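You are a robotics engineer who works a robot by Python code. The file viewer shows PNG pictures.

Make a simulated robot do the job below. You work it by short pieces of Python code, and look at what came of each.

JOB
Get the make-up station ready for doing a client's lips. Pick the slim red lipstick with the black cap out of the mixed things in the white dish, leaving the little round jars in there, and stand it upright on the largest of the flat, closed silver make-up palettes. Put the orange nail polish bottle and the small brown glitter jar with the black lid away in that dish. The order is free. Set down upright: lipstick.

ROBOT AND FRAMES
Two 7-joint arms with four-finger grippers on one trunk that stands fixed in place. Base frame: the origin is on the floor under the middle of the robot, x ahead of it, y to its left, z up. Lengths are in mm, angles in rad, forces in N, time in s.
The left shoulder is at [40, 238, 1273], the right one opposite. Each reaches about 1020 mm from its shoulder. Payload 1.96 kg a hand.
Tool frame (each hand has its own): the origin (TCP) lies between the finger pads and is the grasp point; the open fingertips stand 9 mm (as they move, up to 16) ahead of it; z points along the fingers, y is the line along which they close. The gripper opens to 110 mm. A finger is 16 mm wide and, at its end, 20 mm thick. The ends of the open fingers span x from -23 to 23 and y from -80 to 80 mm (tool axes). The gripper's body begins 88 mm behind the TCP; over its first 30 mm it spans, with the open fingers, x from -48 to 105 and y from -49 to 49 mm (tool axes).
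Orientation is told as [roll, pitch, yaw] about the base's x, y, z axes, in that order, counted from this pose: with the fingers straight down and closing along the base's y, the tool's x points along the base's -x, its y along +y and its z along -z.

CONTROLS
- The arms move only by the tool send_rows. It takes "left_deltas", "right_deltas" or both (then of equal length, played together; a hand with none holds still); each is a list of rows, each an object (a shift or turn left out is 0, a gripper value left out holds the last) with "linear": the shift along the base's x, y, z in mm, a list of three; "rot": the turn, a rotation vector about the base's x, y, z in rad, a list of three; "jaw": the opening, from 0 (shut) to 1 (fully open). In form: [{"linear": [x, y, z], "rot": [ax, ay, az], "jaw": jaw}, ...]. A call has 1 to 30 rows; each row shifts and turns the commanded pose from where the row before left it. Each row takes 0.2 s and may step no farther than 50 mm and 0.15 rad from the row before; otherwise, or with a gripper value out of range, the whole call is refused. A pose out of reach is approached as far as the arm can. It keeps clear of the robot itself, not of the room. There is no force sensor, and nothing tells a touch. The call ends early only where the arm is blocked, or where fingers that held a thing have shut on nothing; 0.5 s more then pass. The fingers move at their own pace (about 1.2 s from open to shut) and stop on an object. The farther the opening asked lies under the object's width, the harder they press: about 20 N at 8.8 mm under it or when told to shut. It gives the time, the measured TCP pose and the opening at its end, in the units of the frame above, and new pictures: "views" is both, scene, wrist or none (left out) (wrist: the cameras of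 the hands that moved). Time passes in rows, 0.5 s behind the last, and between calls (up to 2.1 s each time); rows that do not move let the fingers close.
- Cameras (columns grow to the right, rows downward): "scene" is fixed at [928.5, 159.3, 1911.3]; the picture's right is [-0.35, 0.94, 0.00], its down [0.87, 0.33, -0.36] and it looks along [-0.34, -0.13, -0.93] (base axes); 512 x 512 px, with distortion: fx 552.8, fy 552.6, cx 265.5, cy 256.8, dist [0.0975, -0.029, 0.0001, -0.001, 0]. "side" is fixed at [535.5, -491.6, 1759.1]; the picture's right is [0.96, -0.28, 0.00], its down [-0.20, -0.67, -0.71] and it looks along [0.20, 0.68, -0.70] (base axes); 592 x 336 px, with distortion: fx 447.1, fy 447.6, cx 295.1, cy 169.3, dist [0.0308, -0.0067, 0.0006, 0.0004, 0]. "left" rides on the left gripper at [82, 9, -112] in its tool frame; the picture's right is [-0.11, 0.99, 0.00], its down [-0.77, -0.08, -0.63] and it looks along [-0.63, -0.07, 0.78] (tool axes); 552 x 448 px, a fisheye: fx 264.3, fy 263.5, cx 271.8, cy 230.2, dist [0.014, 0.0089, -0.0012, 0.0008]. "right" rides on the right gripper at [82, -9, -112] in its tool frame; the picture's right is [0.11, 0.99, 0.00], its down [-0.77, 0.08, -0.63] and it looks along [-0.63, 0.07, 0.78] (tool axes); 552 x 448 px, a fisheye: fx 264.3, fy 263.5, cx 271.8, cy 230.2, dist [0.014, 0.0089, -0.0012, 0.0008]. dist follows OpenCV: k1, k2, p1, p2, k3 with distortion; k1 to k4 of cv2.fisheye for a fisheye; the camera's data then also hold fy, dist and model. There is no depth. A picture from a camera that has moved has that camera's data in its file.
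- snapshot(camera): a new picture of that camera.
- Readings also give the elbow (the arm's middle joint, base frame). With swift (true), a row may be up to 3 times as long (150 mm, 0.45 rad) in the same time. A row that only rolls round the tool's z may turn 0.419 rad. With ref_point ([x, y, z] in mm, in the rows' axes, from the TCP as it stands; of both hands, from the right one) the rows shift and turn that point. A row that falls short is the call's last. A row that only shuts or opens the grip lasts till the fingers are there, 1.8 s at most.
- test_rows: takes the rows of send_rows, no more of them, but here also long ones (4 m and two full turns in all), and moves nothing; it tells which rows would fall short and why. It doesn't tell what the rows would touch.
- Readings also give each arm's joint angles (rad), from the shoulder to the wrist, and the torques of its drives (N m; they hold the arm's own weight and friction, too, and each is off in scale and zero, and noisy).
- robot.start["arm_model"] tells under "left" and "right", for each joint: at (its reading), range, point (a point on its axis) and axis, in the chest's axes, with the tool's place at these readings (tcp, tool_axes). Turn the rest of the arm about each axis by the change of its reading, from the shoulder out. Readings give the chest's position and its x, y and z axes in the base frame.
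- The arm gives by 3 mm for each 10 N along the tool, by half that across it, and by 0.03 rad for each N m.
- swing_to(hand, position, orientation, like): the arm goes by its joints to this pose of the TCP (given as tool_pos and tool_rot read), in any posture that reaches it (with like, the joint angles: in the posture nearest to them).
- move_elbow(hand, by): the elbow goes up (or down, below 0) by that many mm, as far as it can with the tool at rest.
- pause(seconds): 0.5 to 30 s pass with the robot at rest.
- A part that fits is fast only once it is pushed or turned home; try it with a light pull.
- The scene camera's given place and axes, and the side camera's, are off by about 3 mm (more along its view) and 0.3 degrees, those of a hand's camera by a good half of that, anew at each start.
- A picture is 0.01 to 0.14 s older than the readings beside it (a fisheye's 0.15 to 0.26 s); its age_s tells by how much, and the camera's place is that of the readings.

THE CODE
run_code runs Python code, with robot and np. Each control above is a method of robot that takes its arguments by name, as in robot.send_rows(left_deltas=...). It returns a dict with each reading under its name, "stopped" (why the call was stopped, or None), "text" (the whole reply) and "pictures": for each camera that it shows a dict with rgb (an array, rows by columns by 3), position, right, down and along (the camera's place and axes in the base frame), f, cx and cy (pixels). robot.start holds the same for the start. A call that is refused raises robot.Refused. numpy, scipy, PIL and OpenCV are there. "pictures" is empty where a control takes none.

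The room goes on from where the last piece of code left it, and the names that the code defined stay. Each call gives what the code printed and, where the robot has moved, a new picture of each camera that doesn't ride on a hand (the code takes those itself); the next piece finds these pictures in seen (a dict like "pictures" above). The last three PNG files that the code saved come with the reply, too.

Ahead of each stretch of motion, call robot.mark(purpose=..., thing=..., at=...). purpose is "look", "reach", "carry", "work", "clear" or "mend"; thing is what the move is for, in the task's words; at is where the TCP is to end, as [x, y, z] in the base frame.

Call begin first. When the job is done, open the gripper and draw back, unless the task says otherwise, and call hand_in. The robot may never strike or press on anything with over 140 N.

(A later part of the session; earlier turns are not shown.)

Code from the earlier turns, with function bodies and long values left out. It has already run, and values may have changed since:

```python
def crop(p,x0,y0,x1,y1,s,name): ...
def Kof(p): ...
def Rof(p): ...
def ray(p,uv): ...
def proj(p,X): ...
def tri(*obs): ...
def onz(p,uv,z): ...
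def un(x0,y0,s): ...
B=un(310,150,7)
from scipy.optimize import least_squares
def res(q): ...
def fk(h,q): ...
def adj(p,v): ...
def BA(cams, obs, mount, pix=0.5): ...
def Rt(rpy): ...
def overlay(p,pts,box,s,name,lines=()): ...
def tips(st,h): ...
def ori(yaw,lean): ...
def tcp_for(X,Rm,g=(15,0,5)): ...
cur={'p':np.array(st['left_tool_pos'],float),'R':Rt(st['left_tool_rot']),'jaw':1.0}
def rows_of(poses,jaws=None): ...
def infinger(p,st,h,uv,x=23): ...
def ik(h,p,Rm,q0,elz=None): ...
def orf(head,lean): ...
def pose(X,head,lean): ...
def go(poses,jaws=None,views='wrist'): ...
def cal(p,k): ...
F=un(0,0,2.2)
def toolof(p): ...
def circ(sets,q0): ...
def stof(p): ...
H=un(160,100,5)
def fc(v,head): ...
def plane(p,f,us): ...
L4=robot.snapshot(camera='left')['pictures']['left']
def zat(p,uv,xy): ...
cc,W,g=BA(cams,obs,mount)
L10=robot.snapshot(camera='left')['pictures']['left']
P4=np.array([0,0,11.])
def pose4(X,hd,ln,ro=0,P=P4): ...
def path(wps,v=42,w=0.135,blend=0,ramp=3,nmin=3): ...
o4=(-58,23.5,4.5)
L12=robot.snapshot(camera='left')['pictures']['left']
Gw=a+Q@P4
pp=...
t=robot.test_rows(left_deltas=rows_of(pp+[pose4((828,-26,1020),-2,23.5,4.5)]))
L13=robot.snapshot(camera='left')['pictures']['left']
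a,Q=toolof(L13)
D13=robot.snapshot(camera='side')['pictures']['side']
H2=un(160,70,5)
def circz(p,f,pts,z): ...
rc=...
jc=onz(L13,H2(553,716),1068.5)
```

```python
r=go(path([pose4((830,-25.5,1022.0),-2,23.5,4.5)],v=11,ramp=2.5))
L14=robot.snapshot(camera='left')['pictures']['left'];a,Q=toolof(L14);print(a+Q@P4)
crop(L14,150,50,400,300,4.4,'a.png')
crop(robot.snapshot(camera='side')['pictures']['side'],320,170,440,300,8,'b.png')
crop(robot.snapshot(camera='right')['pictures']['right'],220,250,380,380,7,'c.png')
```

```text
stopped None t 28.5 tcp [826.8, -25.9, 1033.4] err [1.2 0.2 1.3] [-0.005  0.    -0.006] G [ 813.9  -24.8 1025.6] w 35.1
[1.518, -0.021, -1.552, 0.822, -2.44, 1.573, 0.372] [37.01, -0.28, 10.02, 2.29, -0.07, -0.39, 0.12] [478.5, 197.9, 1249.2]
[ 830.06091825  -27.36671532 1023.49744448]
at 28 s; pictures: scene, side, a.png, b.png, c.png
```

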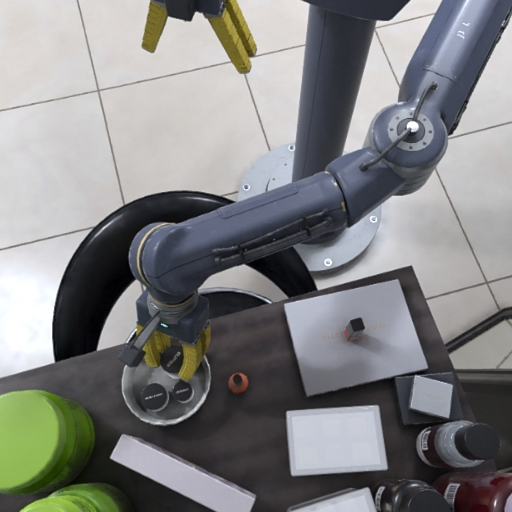

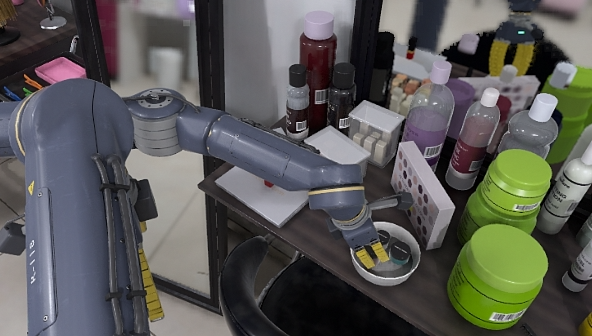

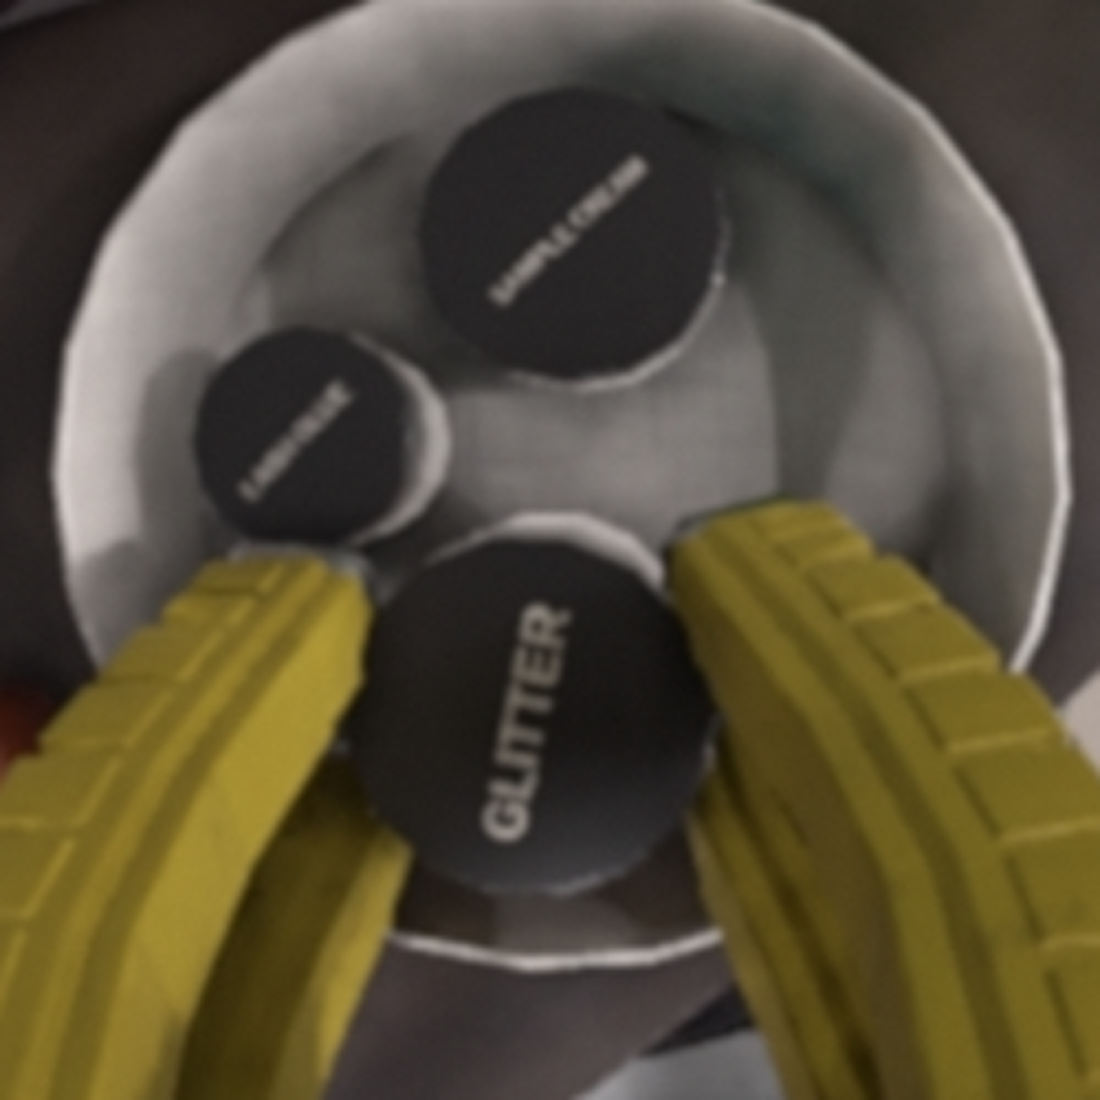

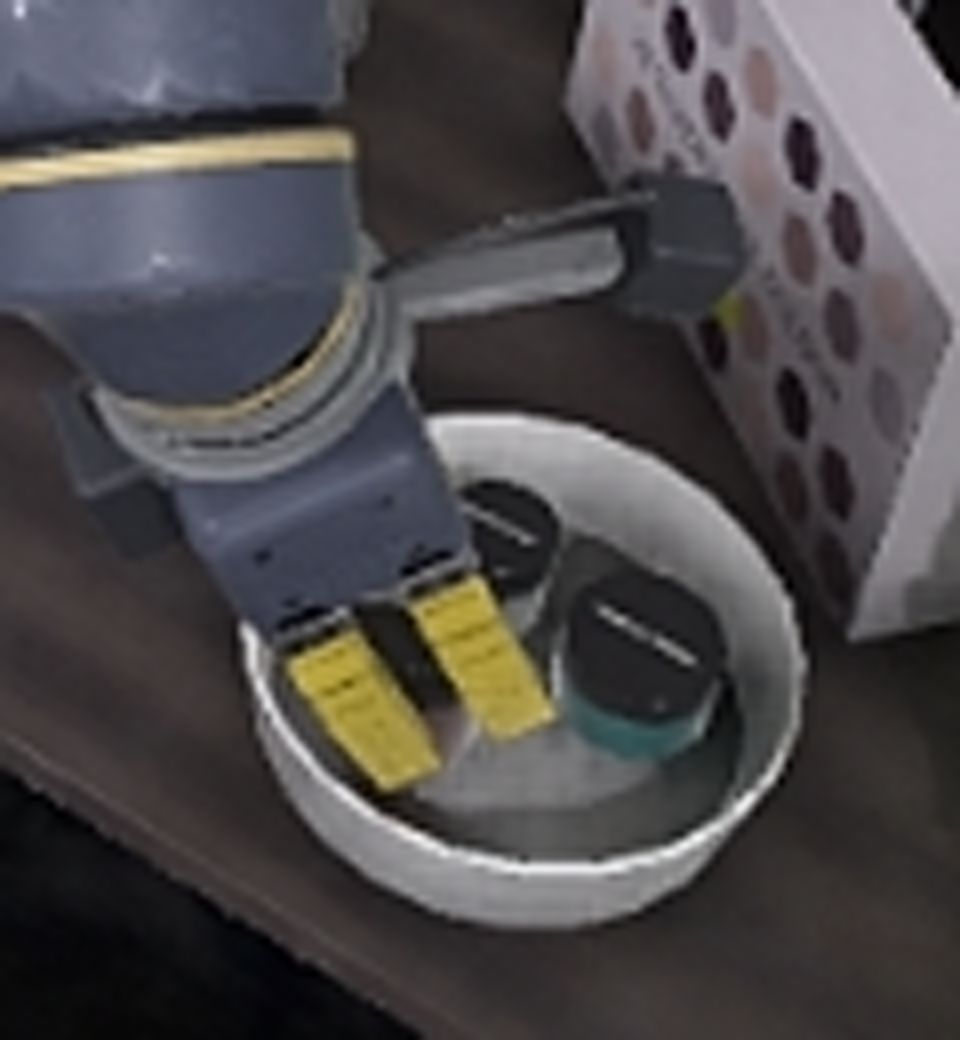

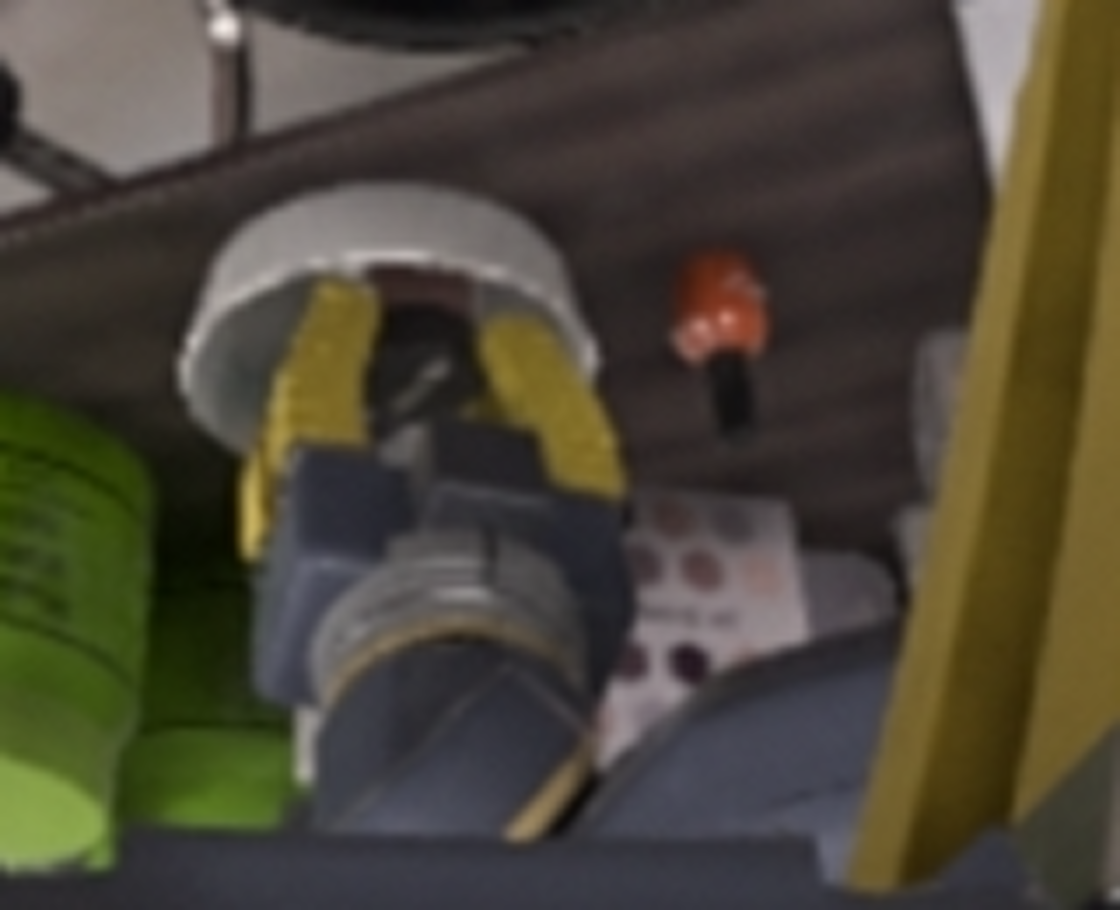

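```python
G=np.array([-15.,0,7])
print(onz(L10,F(606,649),1047.6))
op=(-40,28)
pp=path([pose4((829,-25,1066),-2,23.5,4.5),pose((818,10,1086),-18,26),pose((822.3,76,1088),*op),pose((822.6,78.6,1066),*op),pose((822.6,78.6,1033.5),*op)],v=[20,30,30,18,13],w=0.14,blend=0.6,ramp=2.5)
t=robot.test_rows(left_deltas=rows_of(pp+[pose((823,78,1100),*op),pose((852,-69,1100),*op),pose((852,-69,1036),*op)]));print(len(pp),t['text'])
assert 'every row is in reach' in t['text']
robot.mark(purpose='clear',thing='glitter jar',at=[float(a) for a in cur['p']])
go([(cur['p'],cur['R'])],[0.425],views='none')
robot.mark(purpose='reach',thing='orange nail polish bottle',at=[float(a) for a in pp[-1][0]])
r=go(pp,[None]*7+[0.3]*(len(pp)-7))
L15=robot.snapshot(camera='left')['pictures']['left'];a,Q=toolof(L15);Gw=a+Q@G;print(Gw)
overlay(L15,[a+Q@[x,y,7] for x in(-15,15) for y in(-17.3,17.3)]+[Gw,Gw+[0,0,1047.6-Gw[2]]],(200,150,350,300),7,'a.png')
crop(robot.snapshot(camera='side')['pictures']['side'],300,160,440,300,8,'b.png')
crop(robot.snapshot(camera='right')['pictures']['right'],240,250,380,380,8,'c.png')
```

```text
[ 815.2   63.5 1047.6]
14 every row is in reach
stopped None t 29.2 tcp [824.6, -26.1, 1032.2] err [-1.   0.   0.1] [-0.006 -0.002 -0.   ] G [ 813.7  -24.8 1019.8] w 48.7
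[1.517, -0.021, -1.553, 0.822, -2.443, 1.574, 0.38] [39.06, -0.38, 10.16, 2.91, -0.25, -0.3, 0.22] [478.5, 197.9, 1249.2]
stopped None t 32.3 tcp [828.6, 71.5, 1044.4] err [-1.6 -0.7 -2.3] [-0.001 -0.001 -0.002] G [ 821.    77.9 1031.2] w 34.4
[1.463, 0.314, -1.41, 1.054, -2.117, 1.344, -0.347] [39.23, -0.13, 12.54, 3.81, 0.19, -0.58, 0.18] [468.9, 344.3, 1231.0]
[ 822.04464907   77.29690571 1032.6699309 ]
at 32 s; pictures: scene, side, a.png, b.png, c.png
```

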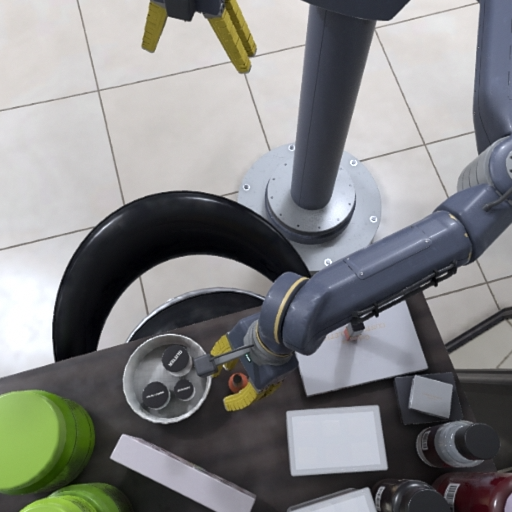

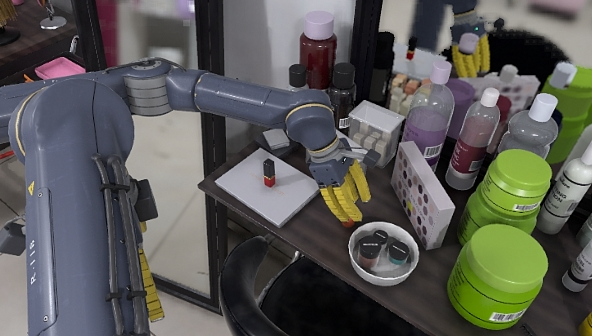

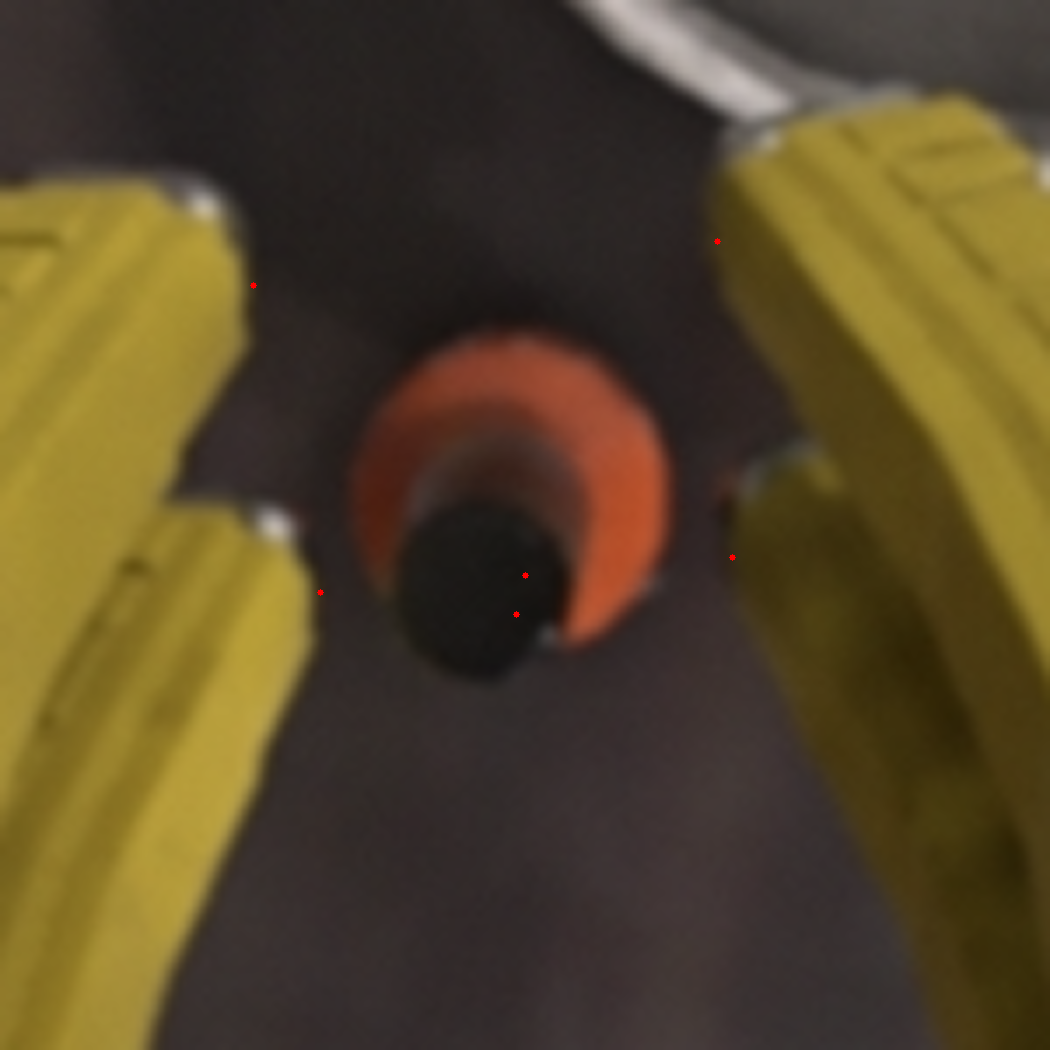

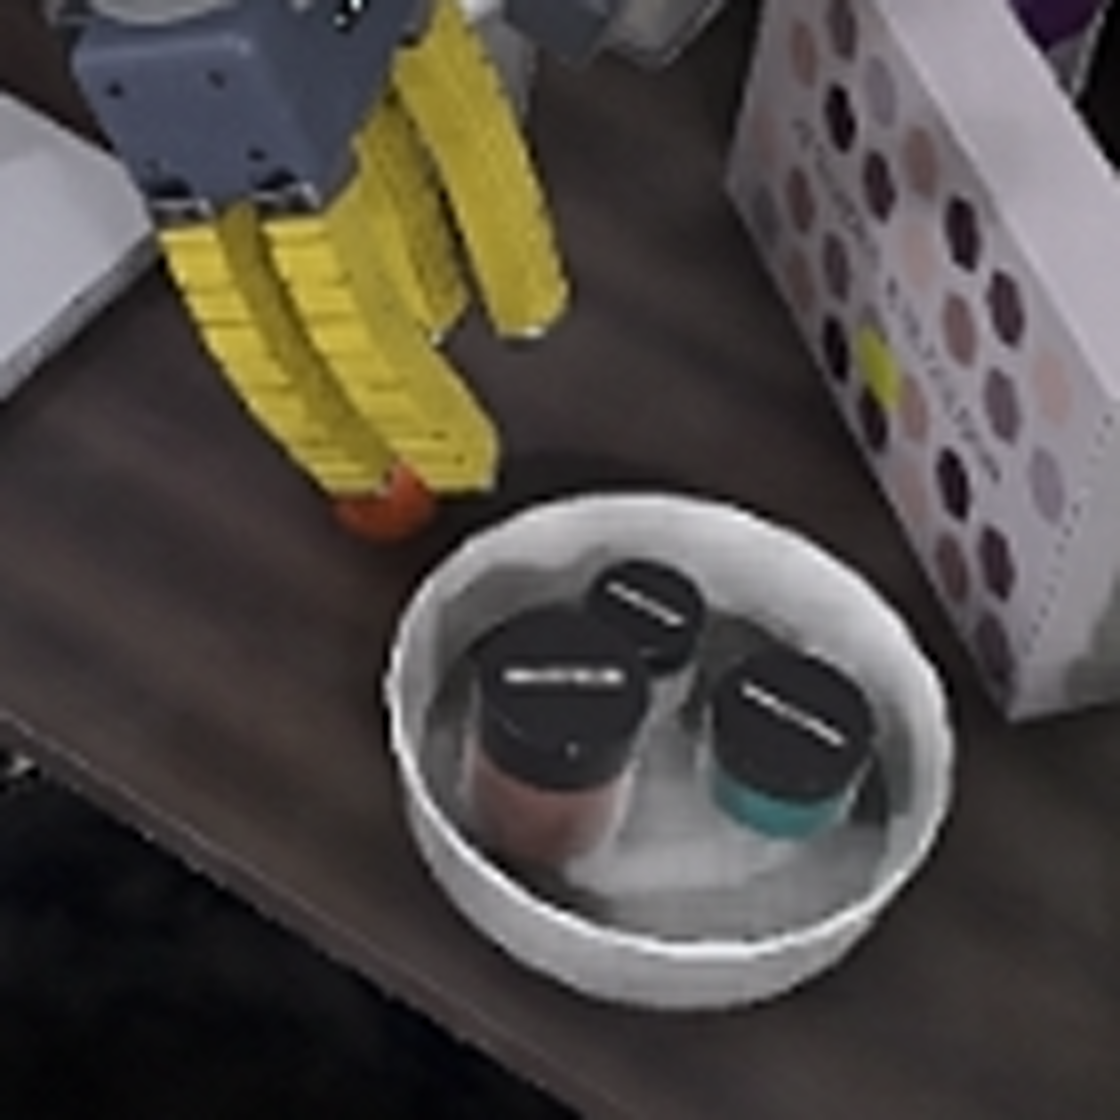

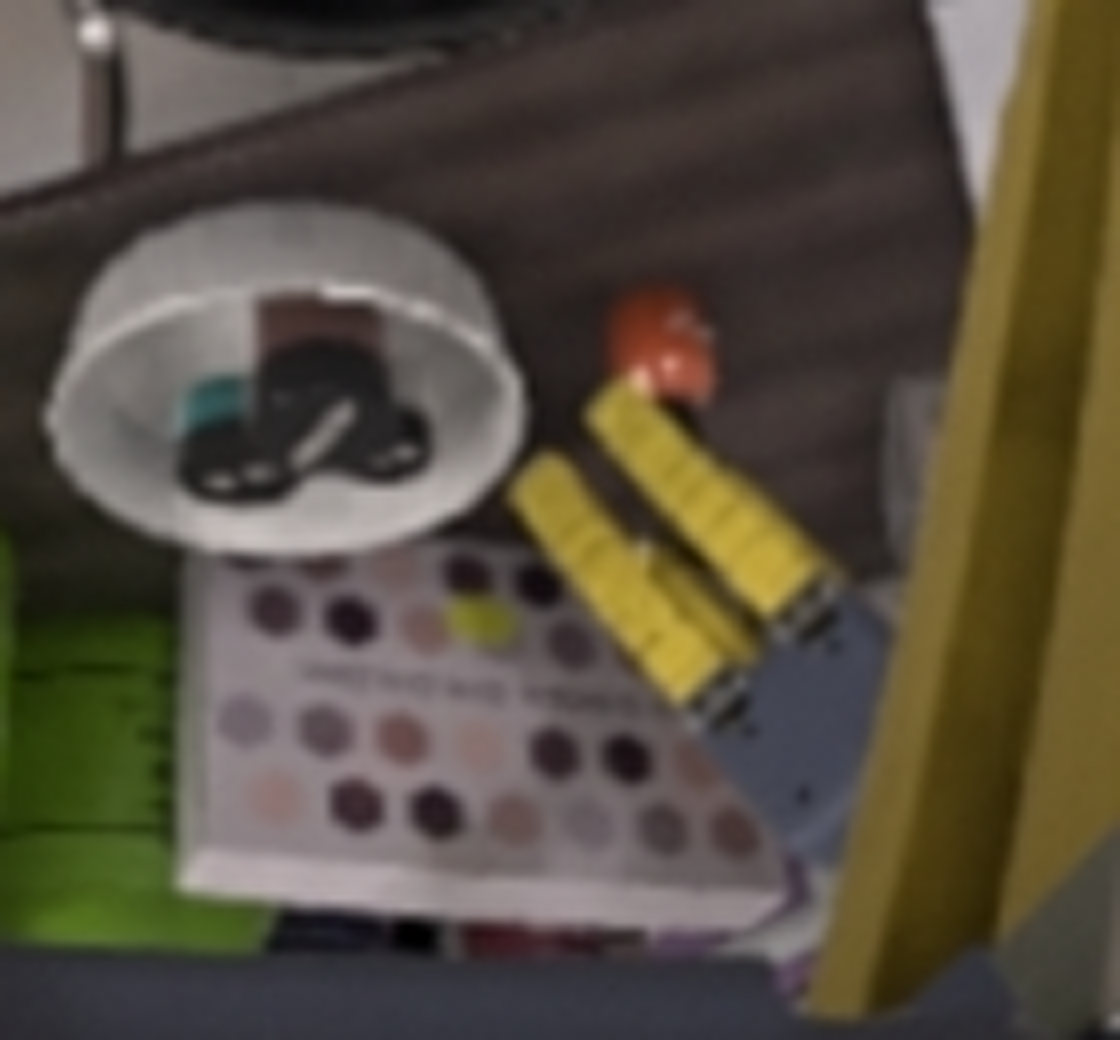

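```python
H3=un(200,150,7)
X=onz(L15,H3(483,592),1047.6);d=X-Gw;print(X,fc(d,-40),circz(L15,H3,[(397,592),(483,500),(570,590),(483,685)],1047),circz(L15,H3,[(350,490),(520,330),(672,490),(580,645),(390,595)],1002))
print(tri((L15,H3(483,592)),(cc['D'],B(283,364))))
g0=cur['p']+cur['R']@G
r=go(path([pose(g0+[d[0],d[1],0.8],*op)],v=10,ramp=1,nmin=2),[0.2,0.2])
L16=robot.snapshot(camera='left')['pictures']['left'];a,Q=toolof(L16);Gw=a+Q@G;print(Gw)
overlay(L16,[a+Q@[x,y,7] for x in(-15,15) for y in(-11.7,11.7)]+[Gw,Gw+[0,0,1047.6-Gw[2]]],(200,150,350,300),7,'a.png')
```

```text
[ 825.    77.9 1047.6] [ 1.9  2.4 14.9] [824.8  78.1   6.9] [825.1  77.7  16.3]
(array([ 823.6,   79. , 1047.9]), [1.8, 1.8])
stopped None t 33.2 tcp [831.2, 72.1, 1046.7] err [-2.  -0.7 -0.8] [-0.001 -0.001 -0.002] G [ 823.6   78.5 1033.5] w 23.8
[1.464, 0.309, -1.41, 1.038, -2.112, 1.344, -0.36] [38.82, 0.37, 12.44, 4.07, 0.09, -0.62, 0.18] [473.2, 341.0, 1233.3]
[ 823.99907184   78.61758695 1034.53938963]
at 33 s; pictures: scene, side, a.png
```

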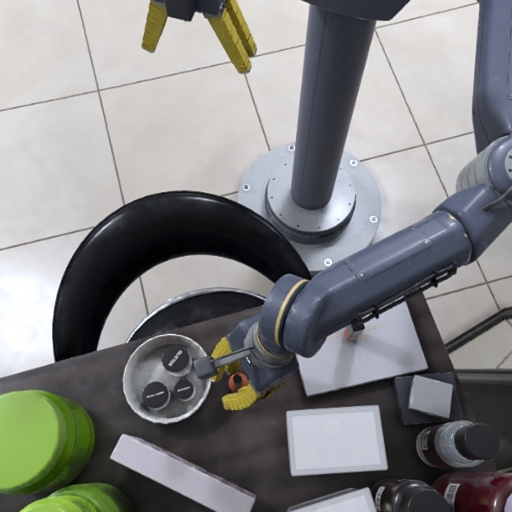

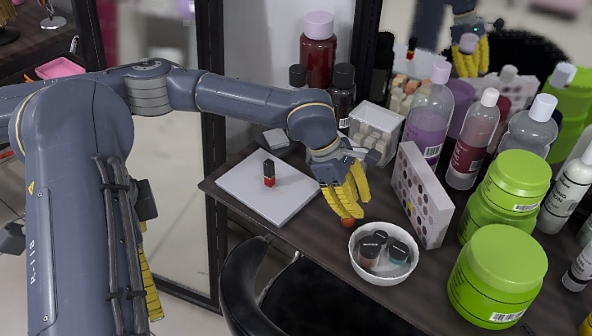

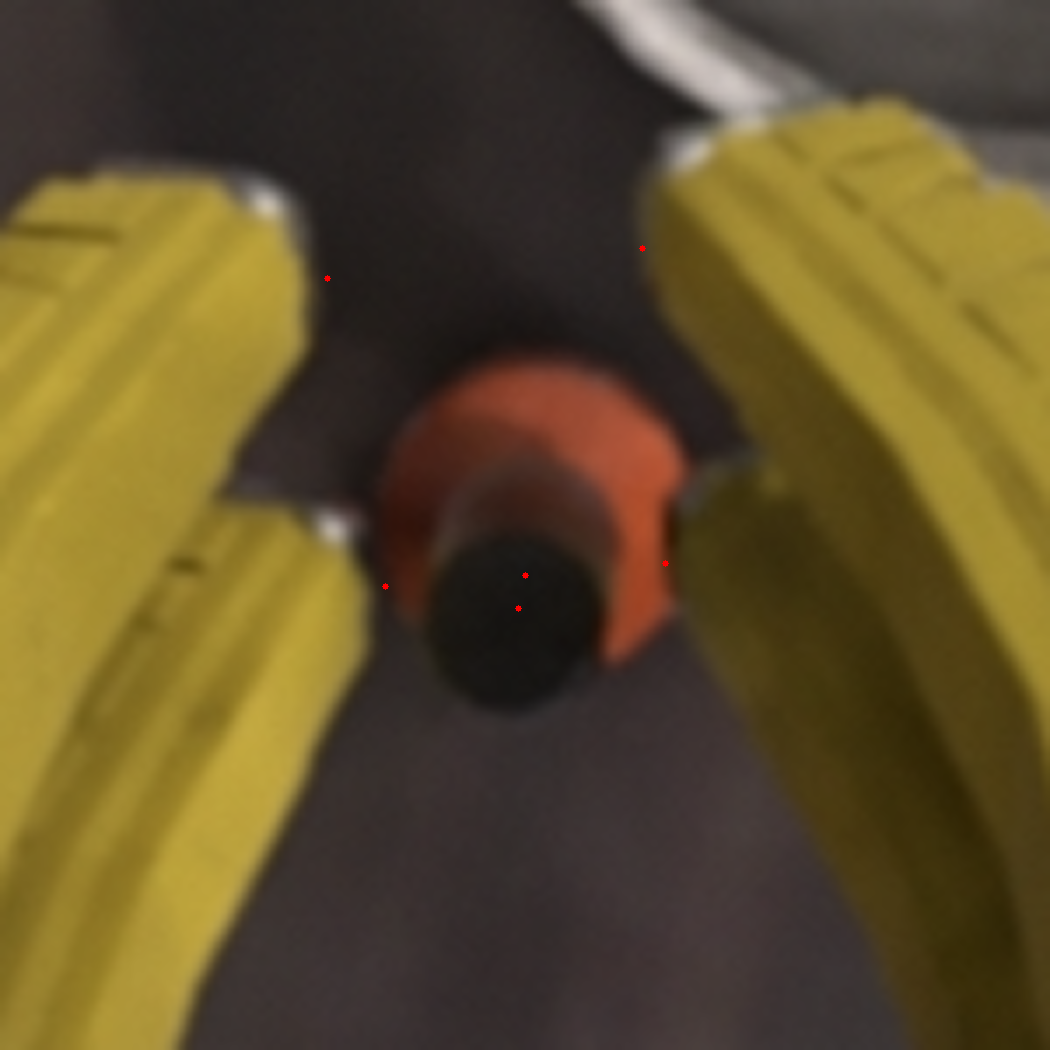

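```python
r=go([(cur['p'],cur['R'])],[0.05])
L17=robot.snapshot(camera='left')['pictures']['left'];a,Q=toolof(L17);Gw=a+Q@G;print(Gw);G17=Gw.copy()
crop(L17,200,150,350,300,7,'a.png')
S17=robot.snapshot(camera='scene')['pictures']['scene']
crop(S17,110,320,270,440,7,'b.png')
crop(L17,0,0,552,448,2.2,'c.png')
```

```text
stopped None t 34.2 tcp [830.8, 72.2, 1047.1] err [-2.4 -0.6 -0.4] [-0.001 -0.001 -0.002] G [ 823.2   78.6 1033.9] w 14.9
[1.464, 0.311, -1.41, 1.04, -2.112, 1.344, -0.36] [38.52, 0.59, 12.0, 3.32, 0.11, -0.44, 0.17] [469.9, 343.7, 1231.1]
[ 823.61430685   78.76420571 1034.95462464]
at 34 s; pictures: scene, side, a.png, b.png, c.png
```

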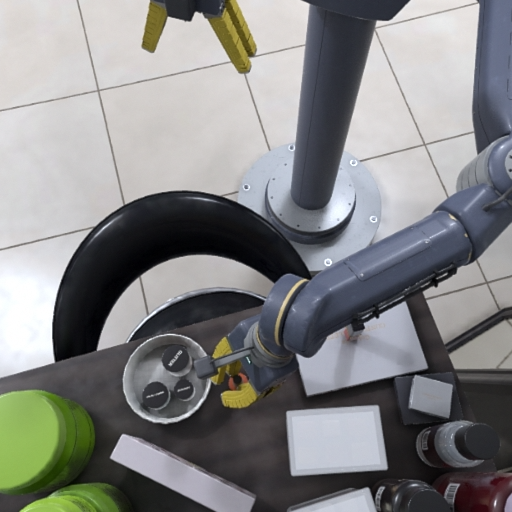

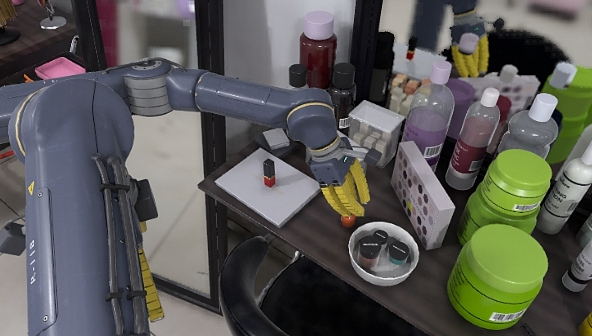

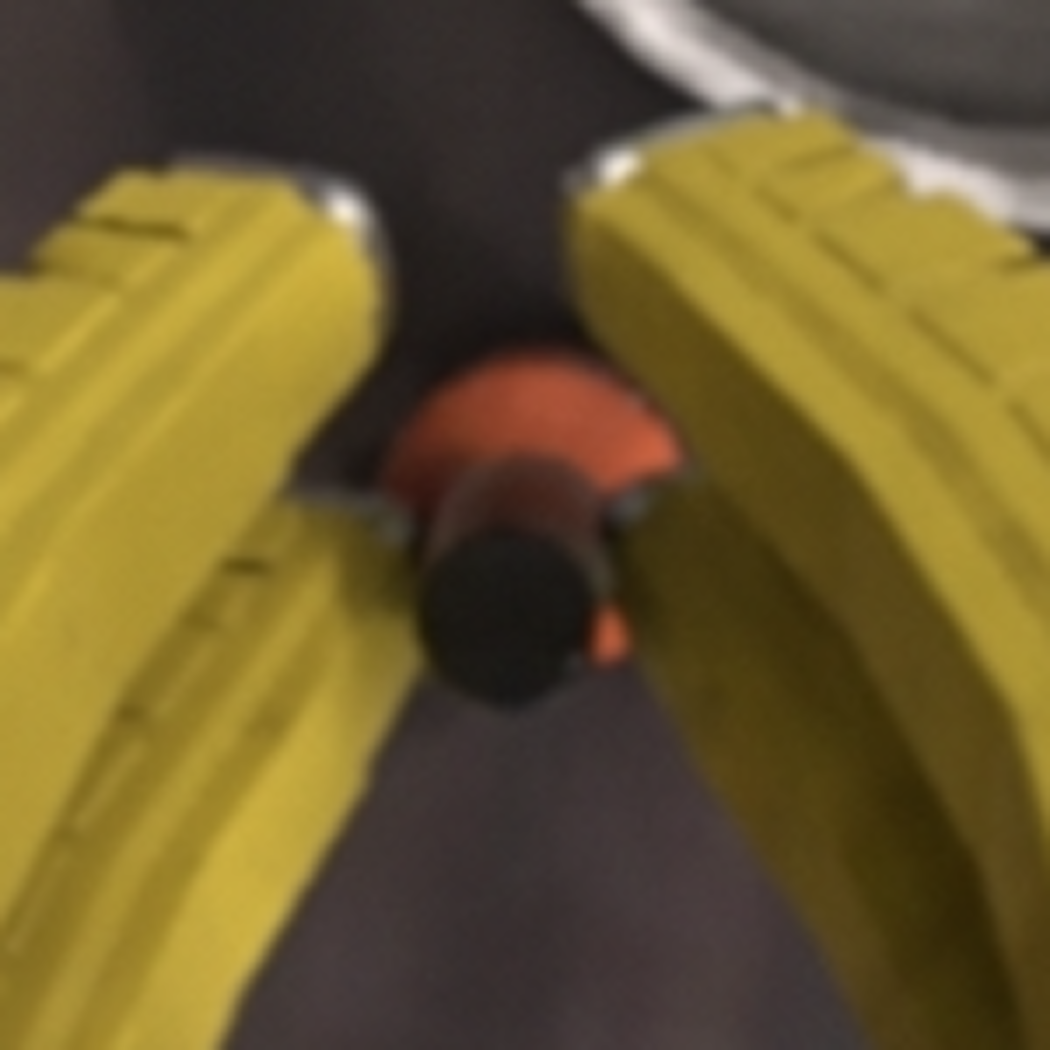

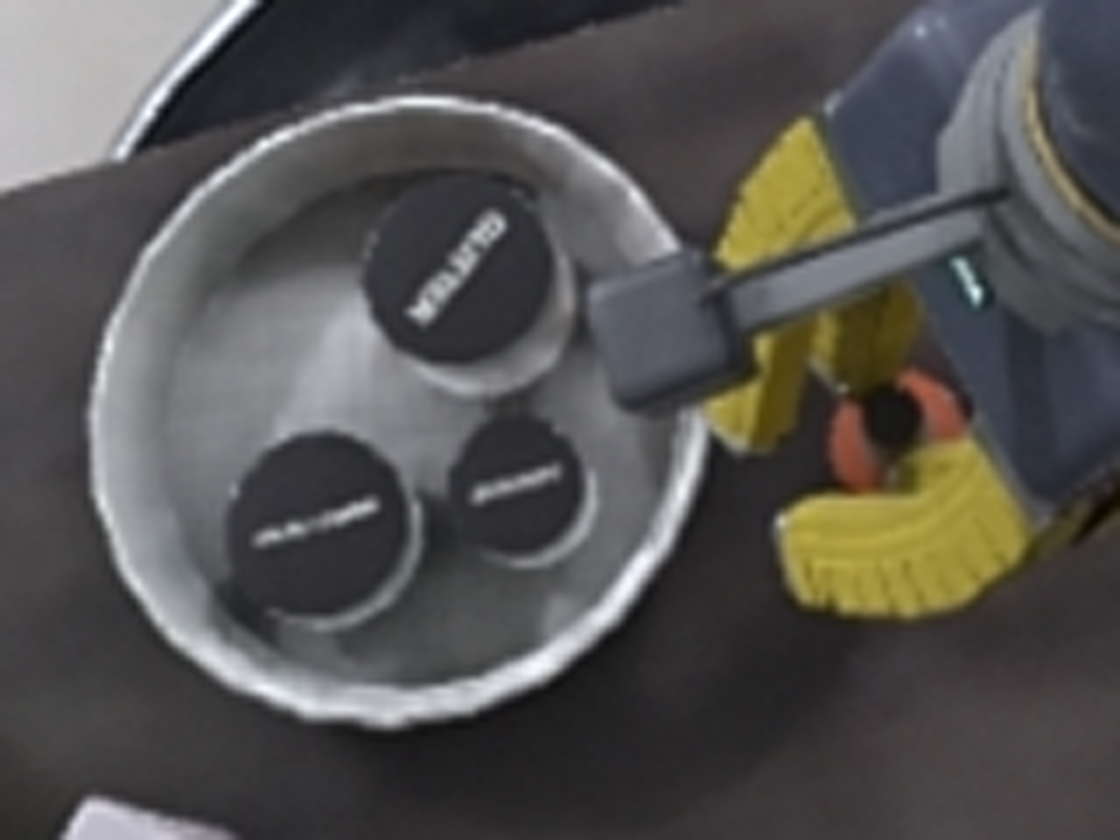

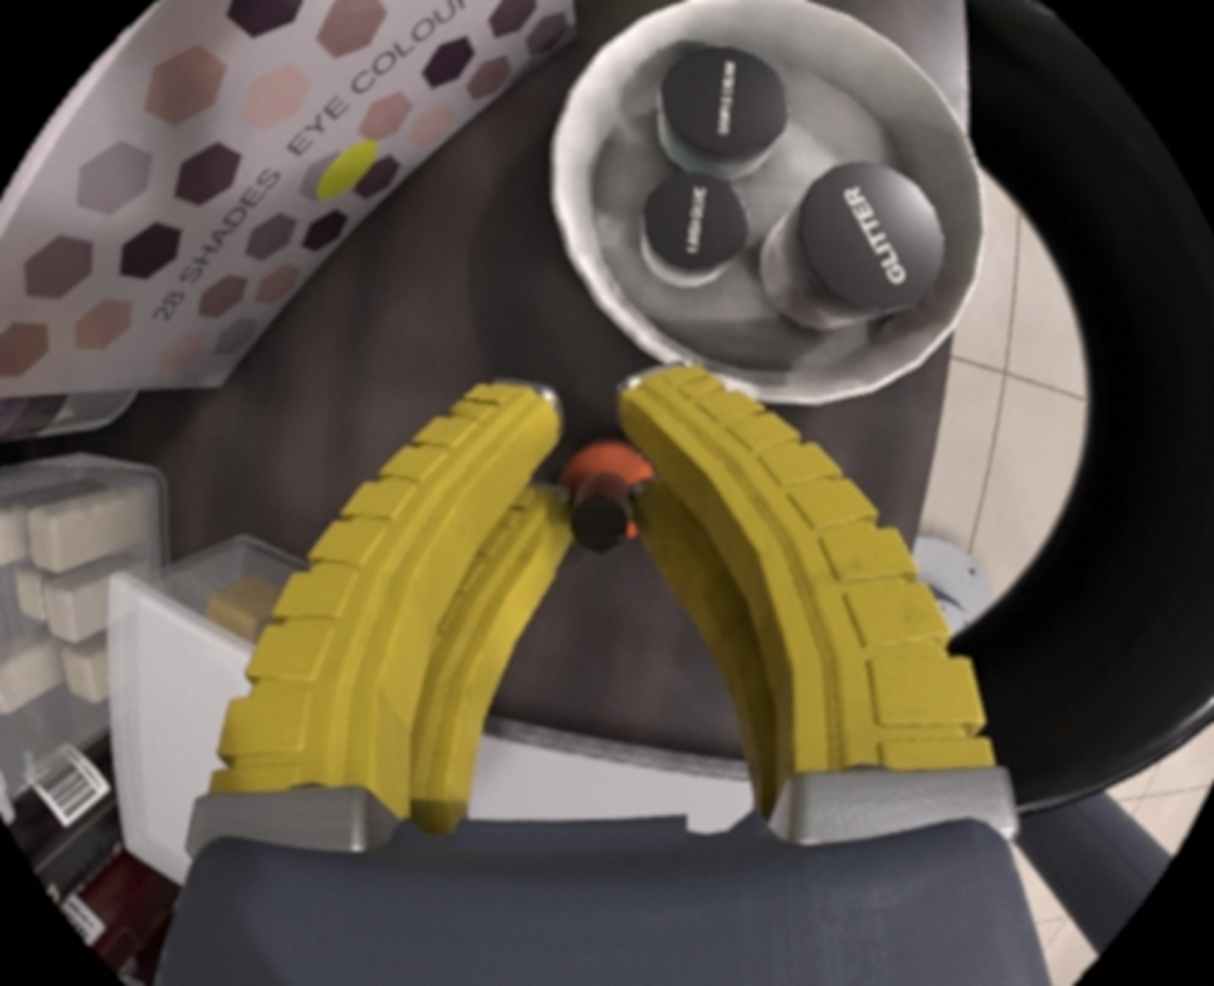

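```python
K2=un(110,320,7)
print('rim',circz(cc['S'],K2,[(88,430),(130,262),(270,135),(420,94),(560,130),(706,440),(660,570),(550,680),(390,727),(245,700),(130,585)],1014))
print('glit',onz(cc['S'],K2(459,266),1034.5),'big',onz(cc['S'],K2(318,523),1010.3),'small',onz(cc['S'],K2(517,485),1015.4))
robot.mark(purpose='carry',thing='orange nail polish bottle into the white dish',at=[float(a) for a in pose((849,-66,1039),*op)[0]])
g0=cur['p']+cur['R']@G
r=go(path([pose(g0+[-1,0,16],*op)],v=9,ramp=1.5))
L18=robot.snapshot(camera='left')['pictures']['left'];a,Q=toolof(L18);Gw=a+Q@G;print(Gw)
crop(L18,200,150,350,300,7,'a.png')
crop(robot.snapshot(camera='right')['pictures']['right'],240,250,380,380,8,'c.png')
```

```text
rim [854.2 -29.9  70.7]
glit [ 824.2  -25.8 1034.5] big [ 884.9  -37.1 1010.3] small [ 862.4    2.5 1015.4]
stopped None t 35.5 tcp [831.2, 72.9, 1063.5] err [-1.   0.1 -0. ] [-0.001 -0.001 -0.002] G [ 823.6   79.3 1050.3] w 14.4
[1.487, 0.312, -1.41, 1.047, -2.105, 1.365, -0.361] [39.65, 0.51, 12.67, 3.61, 0.25, -0.48, 0.12] [469.7, 342.0, 1243.6]
[ 822.86769033   80.11263353 1051.34071836]
at 35 s; pictures: scene, side, a.png, c.png
```

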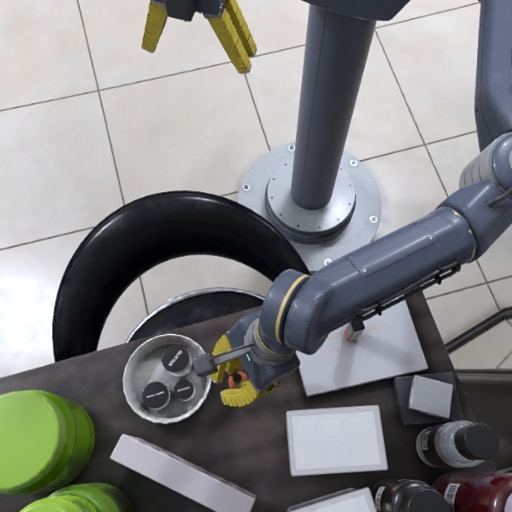

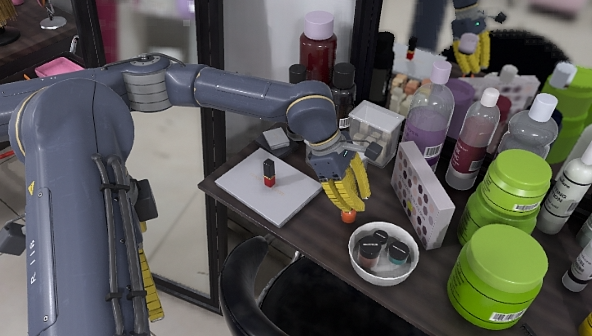

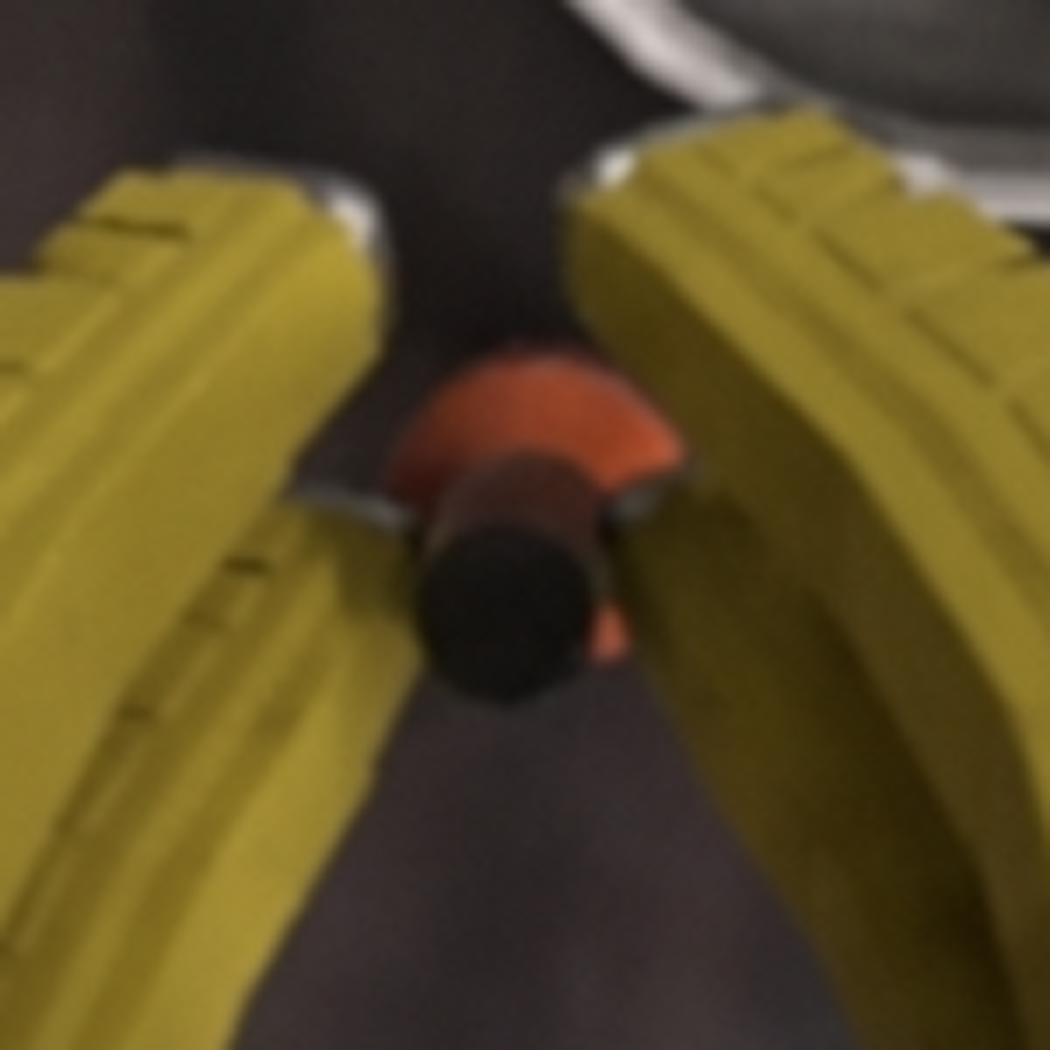

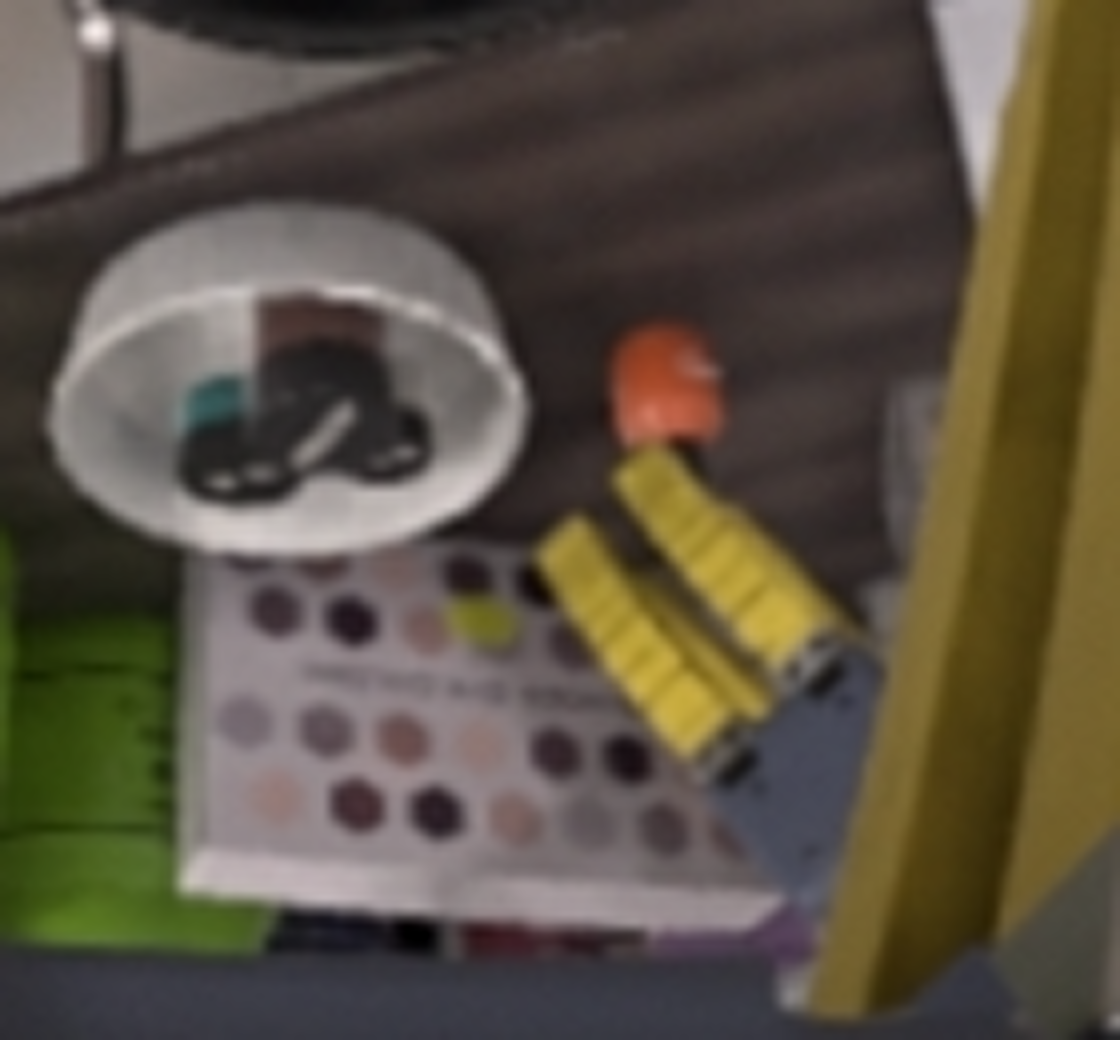

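```python
pp=path([pose((826,75,1092),*op),pose((836,30,1103),*op),pose((848,-58,1103),*op),pose((849,-66.7,1090),*op)],v=[22,28,28,18],blend=0.7,ramp=3)
print(len(pp))
r=go(pp)
L19=robot.snapshot(camera='left')['pictures']['left'];a,Q=toolof(L19);Gw=a+Q@G;print(Gw)
crop(L19,170,140,380,350,5,'a.png')
S19=robot.snapshot(camera='scene')['pictures']['scene']
crop(S19,80,300,240,440,7,'b.png')
crop(robot.snapshot(camera='right')['pictures']['right'],200,250,340,380,8,'c.png')
```

```text
11
stopped None t 38.0 tcp [856.0, -74.4, 1100.9] err [-0.6 -1.3 -2.3] [-0.001 -0.001 -0.002] G [ 848.4  -68.  1087.7] w 14.4
[1.573, -0.072, -1.421, 0.574, -2.054, 1.374, -0.452] [41.16, -0.46, 9.29, 3.24, 0.3, -0.42, 0.12] [478.8, 174.7, 1279.0]
[ 848.37442724  -66.30022677 1088.90734553]
at 38 s; pictures: scene, side, a.png, b.png, c.png
```

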